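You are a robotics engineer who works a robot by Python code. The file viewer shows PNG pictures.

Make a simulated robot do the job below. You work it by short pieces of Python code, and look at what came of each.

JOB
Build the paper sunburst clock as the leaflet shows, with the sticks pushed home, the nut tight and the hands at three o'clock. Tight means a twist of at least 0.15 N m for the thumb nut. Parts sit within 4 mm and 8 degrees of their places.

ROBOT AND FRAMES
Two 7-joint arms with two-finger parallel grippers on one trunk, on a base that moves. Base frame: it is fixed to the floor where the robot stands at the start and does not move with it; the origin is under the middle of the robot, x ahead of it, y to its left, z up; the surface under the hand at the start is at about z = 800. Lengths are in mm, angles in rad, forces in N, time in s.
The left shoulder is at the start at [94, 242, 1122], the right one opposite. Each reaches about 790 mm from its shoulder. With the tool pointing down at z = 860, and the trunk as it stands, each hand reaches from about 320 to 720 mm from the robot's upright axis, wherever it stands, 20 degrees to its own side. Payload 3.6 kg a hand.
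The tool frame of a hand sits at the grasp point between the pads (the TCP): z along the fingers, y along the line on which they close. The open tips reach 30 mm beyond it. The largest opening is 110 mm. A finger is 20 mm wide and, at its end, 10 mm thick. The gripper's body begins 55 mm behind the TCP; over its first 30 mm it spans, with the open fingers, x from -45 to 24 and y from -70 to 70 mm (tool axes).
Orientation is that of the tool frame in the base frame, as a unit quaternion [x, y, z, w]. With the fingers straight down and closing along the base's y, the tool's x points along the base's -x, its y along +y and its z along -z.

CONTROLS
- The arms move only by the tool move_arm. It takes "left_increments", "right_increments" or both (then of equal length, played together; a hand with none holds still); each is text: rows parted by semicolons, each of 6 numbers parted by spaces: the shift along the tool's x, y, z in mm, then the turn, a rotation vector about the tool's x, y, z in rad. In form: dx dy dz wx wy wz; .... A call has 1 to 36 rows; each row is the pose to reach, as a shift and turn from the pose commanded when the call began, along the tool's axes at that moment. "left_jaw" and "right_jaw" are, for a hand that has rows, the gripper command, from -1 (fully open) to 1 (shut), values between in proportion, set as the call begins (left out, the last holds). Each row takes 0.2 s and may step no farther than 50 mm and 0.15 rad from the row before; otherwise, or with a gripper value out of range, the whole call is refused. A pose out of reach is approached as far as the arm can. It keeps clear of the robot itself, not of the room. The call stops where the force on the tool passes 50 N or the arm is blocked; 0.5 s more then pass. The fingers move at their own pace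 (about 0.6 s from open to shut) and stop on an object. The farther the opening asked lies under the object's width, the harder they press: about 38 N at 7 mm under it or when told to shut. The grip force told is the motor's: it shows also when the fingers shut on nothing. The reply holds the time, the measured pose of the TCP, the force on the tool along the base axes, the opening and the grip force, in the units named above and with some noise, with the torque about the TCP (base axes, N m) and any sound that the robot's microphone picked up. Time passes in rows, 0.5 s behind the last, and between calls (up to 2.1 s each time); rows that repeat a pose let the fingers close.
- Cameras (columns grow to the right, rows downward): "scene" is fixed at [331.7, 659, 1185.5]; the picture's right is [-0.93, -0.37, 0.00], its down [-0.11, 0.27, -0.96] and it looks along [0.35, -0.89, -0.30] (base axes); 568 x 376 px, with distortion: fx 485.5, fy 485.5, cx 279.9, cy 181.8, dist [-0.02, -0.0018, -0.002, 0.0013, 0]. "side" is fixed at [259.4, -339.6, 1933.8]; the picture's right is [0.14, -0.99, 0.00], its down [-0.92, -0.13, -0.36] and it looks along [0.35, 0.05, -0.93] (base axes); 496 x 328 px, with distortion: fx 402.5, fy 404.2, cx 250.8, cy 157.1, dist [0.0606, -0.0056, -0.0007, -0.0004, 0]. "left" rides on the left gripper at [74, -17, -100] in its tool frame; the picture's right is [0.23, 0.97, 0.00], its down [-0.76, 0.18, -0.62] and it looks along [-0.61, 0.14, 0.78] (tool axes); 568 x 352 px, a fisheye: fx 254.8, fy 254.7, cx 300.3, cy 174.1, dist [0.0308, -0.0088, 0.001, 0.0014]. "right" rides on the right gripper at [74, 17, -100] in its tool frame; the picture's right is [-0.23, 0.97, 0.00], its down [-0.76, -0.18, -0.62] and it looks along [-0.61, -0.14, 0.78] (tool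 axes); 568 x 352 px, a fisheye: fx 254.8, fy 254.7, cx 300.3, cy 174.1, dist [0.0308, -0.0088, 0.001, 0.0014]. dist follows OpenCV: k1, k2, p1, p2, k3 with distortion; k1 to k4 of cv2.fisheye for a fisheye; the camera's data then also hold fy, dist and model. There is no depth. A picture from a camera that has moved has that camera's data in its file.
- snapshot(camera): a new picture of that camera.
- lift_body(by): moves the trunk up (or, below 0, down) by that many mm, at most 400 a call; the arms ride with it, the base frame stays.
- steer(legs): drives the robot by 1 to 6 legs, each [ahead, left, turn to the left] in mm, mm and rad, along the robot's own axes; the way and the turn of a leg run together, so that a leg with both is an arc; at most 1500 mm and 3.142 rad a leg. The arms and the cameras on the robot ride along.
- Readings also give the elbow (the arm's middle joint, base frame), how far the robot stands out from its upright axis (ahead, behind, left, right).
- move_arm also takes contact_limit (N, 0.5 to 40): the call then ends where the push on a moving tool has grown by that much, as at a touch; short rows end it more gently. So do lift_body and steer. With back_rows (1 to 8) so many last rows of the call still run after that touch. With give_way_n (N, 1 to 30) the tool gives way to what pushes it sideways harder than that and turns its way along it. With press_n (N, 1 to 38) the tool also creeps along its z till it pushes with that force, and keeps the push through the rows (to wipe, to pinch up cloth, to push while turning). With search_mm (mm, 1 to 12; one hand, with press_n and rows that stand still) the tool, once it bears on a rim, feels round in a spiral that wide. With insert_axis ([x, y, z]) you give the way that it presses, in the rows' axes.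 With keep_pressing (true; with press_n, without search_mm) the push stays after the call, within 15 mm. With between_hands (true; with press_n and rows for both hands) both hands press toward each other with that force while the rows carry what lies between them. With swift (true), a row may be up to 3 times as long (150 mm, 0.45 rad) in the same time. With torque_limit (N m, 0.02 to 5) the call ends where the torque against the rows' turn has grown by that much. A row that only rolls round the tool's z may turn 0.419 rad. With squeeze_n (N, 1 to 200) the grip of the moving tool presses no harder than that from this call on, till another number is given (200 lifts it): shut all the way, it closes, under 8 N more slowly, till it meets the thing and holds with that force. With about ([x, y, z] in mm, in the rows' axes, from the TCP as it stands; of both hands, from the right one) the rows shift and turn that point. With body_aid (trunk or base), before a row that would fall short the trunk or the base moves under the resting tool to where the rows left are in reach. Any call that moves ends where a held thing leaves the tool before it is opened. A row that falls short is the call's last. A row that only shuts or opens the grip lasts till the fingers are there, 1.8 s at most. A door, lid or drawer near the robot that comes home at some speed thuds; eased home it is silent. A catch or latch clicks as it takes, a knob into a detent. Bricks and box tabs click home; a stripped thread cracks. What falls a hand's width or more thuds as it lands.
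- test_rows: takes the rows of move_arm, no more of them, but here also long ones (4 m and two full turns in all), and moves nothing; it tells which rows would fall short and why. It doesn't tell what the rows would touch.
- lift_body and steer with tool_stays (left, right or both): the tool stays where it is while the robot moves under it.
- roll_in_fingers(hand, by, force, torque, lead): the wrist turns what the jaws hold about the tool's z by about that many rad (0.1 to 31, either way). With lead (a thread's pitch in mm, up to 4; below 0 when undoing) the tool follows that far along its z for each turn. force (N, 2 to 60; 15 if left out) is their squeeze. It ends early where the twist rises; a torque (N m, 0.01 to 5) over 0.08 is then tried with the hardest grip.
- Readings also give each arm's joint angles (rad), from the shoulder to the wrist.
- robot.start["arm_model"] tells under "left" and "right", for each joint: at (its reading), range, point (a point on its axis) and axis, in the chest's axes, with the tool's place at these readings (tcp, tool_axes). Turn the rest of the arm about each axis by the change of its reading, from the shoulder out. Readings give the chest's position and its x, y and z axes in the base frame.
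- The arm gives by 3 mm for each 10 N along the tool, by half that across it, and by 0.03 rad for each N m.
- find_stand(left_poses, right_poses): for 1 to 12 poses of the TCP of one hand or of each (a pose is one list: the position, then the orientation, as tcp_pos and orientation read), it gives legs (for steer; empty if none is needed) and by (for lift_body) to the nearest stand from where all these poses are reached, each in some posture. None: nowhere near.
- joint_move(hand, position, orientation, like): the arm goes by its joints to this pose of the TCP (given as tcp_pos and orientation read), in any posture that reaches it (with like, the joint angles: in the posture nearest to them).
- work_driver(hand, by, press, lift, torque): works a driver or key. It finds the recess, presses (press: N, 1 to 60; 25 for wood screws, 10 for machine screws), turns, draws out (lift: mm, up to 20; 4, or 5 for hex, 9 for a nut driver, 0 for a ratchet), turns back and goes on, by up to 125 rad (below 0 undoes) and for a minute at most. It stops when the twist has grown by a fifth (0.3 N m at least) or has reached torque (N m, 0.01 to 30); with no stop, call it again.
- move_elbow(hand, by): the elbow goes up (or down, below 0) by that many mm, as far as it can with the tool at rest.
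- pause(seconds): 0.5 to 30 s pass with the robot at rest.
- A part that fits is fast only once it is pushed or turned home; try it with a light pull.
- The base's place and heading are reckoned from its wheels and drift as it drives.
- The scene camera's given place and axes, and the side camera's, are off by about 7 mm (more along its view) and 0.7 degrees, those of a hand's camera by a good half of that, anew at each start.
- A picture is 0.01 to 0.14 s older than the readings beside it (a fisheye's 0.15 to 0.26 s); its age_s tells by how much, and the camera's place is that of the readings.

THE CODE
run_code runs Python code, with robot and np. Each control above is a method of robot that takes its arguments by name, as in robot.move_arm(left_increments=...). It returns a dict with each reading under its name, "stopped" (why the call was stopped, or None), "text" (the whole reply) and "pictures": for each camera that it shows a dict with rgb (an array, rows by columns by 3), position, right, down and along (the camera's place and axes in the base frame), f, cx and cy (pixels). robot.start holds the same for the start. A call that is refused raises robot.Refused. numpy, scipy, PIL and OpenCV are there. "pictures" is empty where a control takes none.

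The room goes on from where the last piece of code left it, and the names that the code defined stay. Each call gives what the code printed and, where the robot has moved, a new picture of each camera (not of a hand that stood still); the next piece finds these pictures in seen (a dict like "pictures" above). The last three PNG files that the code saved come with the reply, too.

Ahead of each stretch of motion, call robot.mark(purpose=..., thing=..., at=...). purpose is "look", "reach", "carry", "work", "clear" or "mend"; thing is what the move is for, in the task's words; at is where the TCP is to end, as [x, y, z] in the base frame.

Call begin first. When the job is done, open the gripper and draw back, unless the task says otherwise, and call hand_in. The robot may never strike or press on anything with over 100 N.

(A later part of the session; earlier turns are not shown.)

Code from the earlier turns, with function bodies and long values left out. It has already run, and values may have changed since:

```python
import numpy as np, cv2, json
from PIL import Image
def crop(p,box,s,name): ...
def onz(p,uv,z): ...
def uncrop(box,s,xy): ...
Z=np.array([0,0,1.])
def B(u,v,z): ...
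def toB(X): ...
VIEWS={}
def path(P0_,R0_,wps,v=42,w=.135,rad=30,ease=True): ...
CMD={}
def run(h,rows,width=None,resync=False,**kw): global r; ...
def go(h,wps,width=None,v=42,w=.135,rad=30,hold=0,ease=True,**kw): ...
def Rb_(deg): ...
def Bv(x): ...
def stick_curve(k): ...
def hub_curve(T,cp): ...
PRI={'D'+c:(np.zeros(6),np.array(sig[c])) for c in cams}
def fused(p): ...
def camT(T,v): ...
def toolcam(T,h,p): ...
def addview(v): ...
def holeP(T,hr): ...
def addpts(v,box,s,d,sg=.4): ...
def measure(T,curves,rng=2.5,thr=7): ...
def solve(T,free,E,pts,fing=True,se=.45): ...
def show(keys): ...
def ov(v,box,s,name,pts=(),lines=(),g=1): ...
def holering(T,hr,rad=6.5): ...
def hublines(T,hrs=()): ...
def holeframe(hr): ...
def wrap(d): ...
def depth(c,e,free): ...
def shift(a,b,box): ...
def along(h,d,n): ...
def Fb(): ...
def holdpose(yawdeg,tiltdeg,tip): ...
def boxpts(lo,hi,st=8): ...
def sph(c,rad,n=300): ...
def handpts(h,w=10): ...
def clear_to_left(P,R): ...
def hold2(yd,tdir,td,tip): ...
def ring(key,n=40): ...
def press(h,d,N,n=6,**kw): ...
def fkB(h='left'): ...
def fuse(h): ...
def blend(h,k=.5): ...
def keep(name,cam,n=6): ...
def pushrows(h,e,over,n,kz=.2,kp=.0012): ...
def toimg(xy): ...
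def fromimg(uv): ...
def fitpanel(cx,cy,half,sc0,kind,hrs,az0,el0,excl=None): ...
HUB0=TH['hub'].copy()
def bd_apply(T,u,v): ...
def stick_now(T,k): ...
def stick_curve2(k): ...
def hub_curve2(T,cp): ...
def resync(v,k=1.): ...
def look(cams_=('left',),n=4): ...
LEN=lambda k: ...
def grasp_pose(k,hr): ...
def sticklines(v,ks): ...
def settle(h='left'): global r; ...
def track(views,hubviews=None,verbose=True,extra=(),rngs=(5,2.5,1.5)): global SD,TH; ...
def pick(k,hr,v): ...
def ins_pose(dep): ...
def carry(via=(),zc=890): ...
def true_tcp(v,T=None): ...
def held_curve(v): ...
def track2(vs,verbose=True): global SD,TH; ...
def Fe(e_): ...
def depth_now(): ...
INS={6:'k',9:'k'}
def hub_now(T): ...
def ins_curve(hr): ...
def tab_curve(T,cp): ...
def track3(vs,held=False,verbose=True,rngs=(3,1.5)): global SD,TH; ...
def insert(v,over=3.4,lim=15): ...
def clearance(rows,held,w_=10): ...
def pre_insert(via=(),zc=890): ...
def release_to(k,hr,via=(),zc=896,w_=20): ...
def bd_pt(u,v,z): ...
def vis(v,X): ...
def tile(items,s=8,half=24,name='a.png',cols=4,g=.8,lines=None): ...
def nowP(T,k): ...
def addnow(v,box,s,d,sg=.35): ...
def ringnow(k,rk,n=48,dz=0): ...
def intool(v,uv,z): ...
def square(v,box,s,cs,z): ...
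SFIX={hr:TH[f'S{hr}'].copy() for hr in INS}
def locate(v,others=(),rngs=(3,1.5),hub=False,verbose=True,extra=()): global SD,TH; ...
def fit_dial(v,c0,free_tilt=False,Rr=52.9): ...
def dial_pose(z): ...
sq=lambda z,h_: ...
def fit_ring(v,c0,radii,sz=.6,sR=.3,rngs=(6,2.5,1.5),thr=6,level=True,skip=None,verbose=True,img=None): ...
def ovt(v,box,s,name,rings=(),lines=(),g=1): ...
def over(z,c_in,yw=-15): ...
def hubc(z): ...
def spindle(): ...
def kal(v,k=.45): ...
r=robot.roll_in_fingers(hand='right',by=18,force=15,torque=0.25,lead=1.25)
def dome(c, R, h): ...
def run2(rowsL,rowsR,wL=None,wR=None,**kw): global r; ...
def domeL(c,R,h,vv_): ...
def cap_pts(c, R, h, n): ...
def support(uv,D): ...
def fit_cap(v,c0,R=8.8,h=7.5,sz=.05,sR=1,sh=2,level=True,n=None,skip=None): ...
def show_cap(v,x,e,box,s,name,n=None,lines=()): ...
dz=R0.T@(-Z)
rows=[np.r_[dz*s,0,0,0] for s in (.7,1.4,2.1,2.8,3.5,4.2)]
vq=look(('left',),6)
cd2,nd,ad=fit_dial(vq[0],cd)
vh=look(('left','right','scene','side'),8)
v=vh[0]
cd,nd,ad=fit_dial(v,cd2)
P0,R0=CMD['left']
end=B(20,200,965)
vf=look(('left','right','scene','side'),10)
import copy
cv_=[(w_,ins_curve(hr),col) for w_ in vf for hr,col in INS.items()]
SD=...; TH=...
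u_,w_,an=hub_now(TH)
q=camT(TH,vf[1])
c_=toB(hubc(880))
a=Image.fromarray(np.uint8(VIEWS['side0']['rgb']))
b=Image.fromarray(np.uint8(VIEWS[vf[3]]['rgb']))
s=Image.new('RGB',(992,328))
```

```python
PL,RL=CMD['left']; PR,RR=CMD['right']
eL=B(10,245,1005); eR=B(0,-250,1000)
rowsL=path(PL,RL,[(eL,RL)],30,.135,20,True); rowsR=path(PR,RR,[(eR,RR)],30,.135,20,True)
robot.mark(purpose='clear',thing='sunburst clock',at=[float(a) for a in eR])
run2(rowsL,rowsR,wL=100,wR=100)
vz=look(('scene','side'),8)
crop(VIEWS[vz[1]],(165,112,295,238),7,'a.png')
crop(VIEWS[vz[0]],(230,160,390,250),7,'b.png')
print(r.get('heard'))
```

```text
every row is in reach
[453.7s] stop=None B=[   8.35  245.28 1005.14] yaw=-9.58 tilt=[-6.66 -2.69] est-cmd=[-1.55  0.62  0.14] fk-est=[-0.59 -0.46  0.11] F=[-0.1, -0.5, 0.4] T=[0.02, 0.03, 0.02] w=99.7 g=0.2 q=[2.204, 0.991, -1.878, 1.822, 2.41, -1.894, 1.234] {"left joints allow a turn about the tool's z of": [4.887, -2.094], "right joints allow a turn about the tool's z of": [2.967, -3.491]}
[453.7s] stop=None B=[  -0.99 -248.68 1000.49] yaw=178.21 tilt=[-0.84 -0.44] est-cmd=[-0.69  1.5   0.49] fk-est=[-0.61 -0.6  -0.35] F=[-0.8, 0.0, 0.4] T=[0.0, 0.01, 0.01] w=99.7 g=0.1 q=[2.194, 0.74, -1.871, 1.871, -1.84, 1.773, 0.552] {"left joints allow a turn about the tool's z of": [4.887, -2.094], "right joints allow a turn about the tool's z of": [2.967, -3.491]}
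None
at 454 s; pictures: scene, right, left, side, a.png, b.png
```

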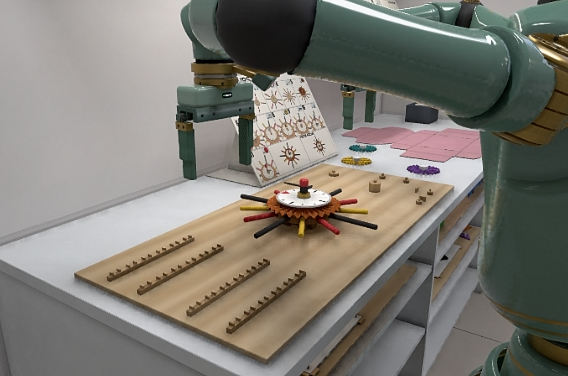

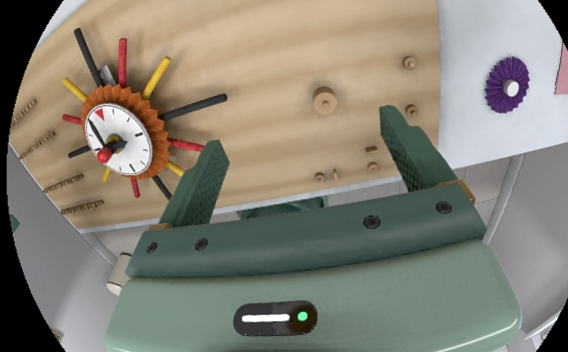

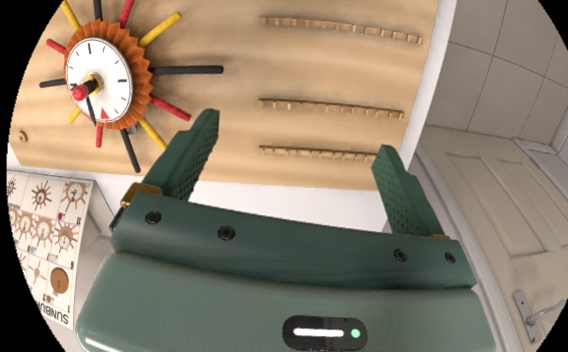

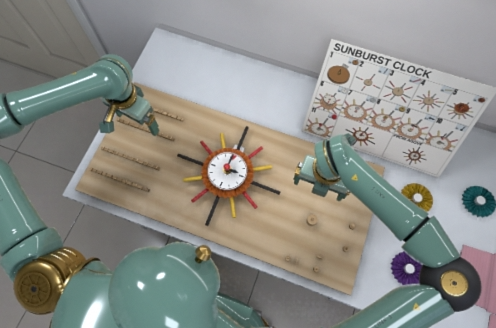

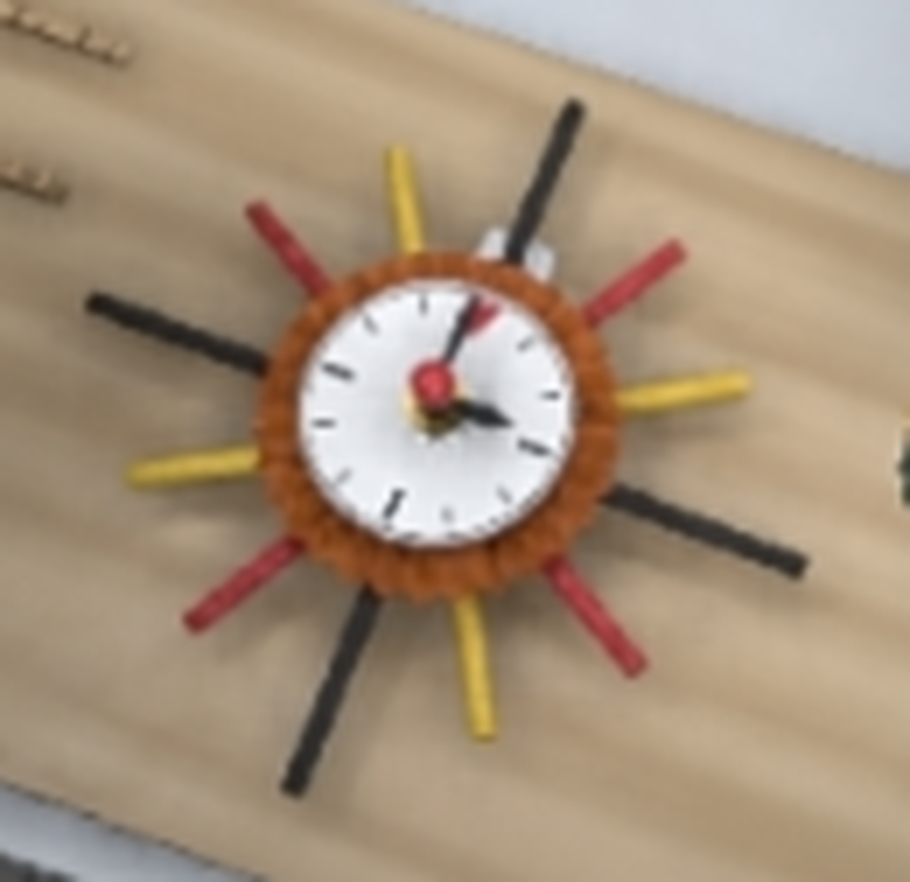

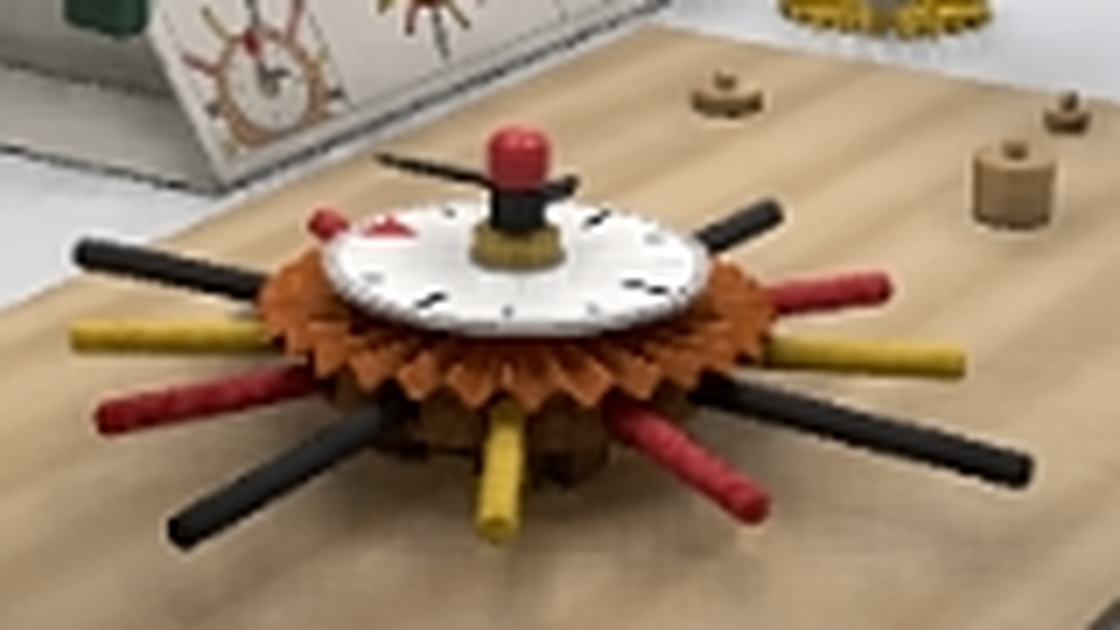

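Request:
hand_in()

```text
Handed in.
```

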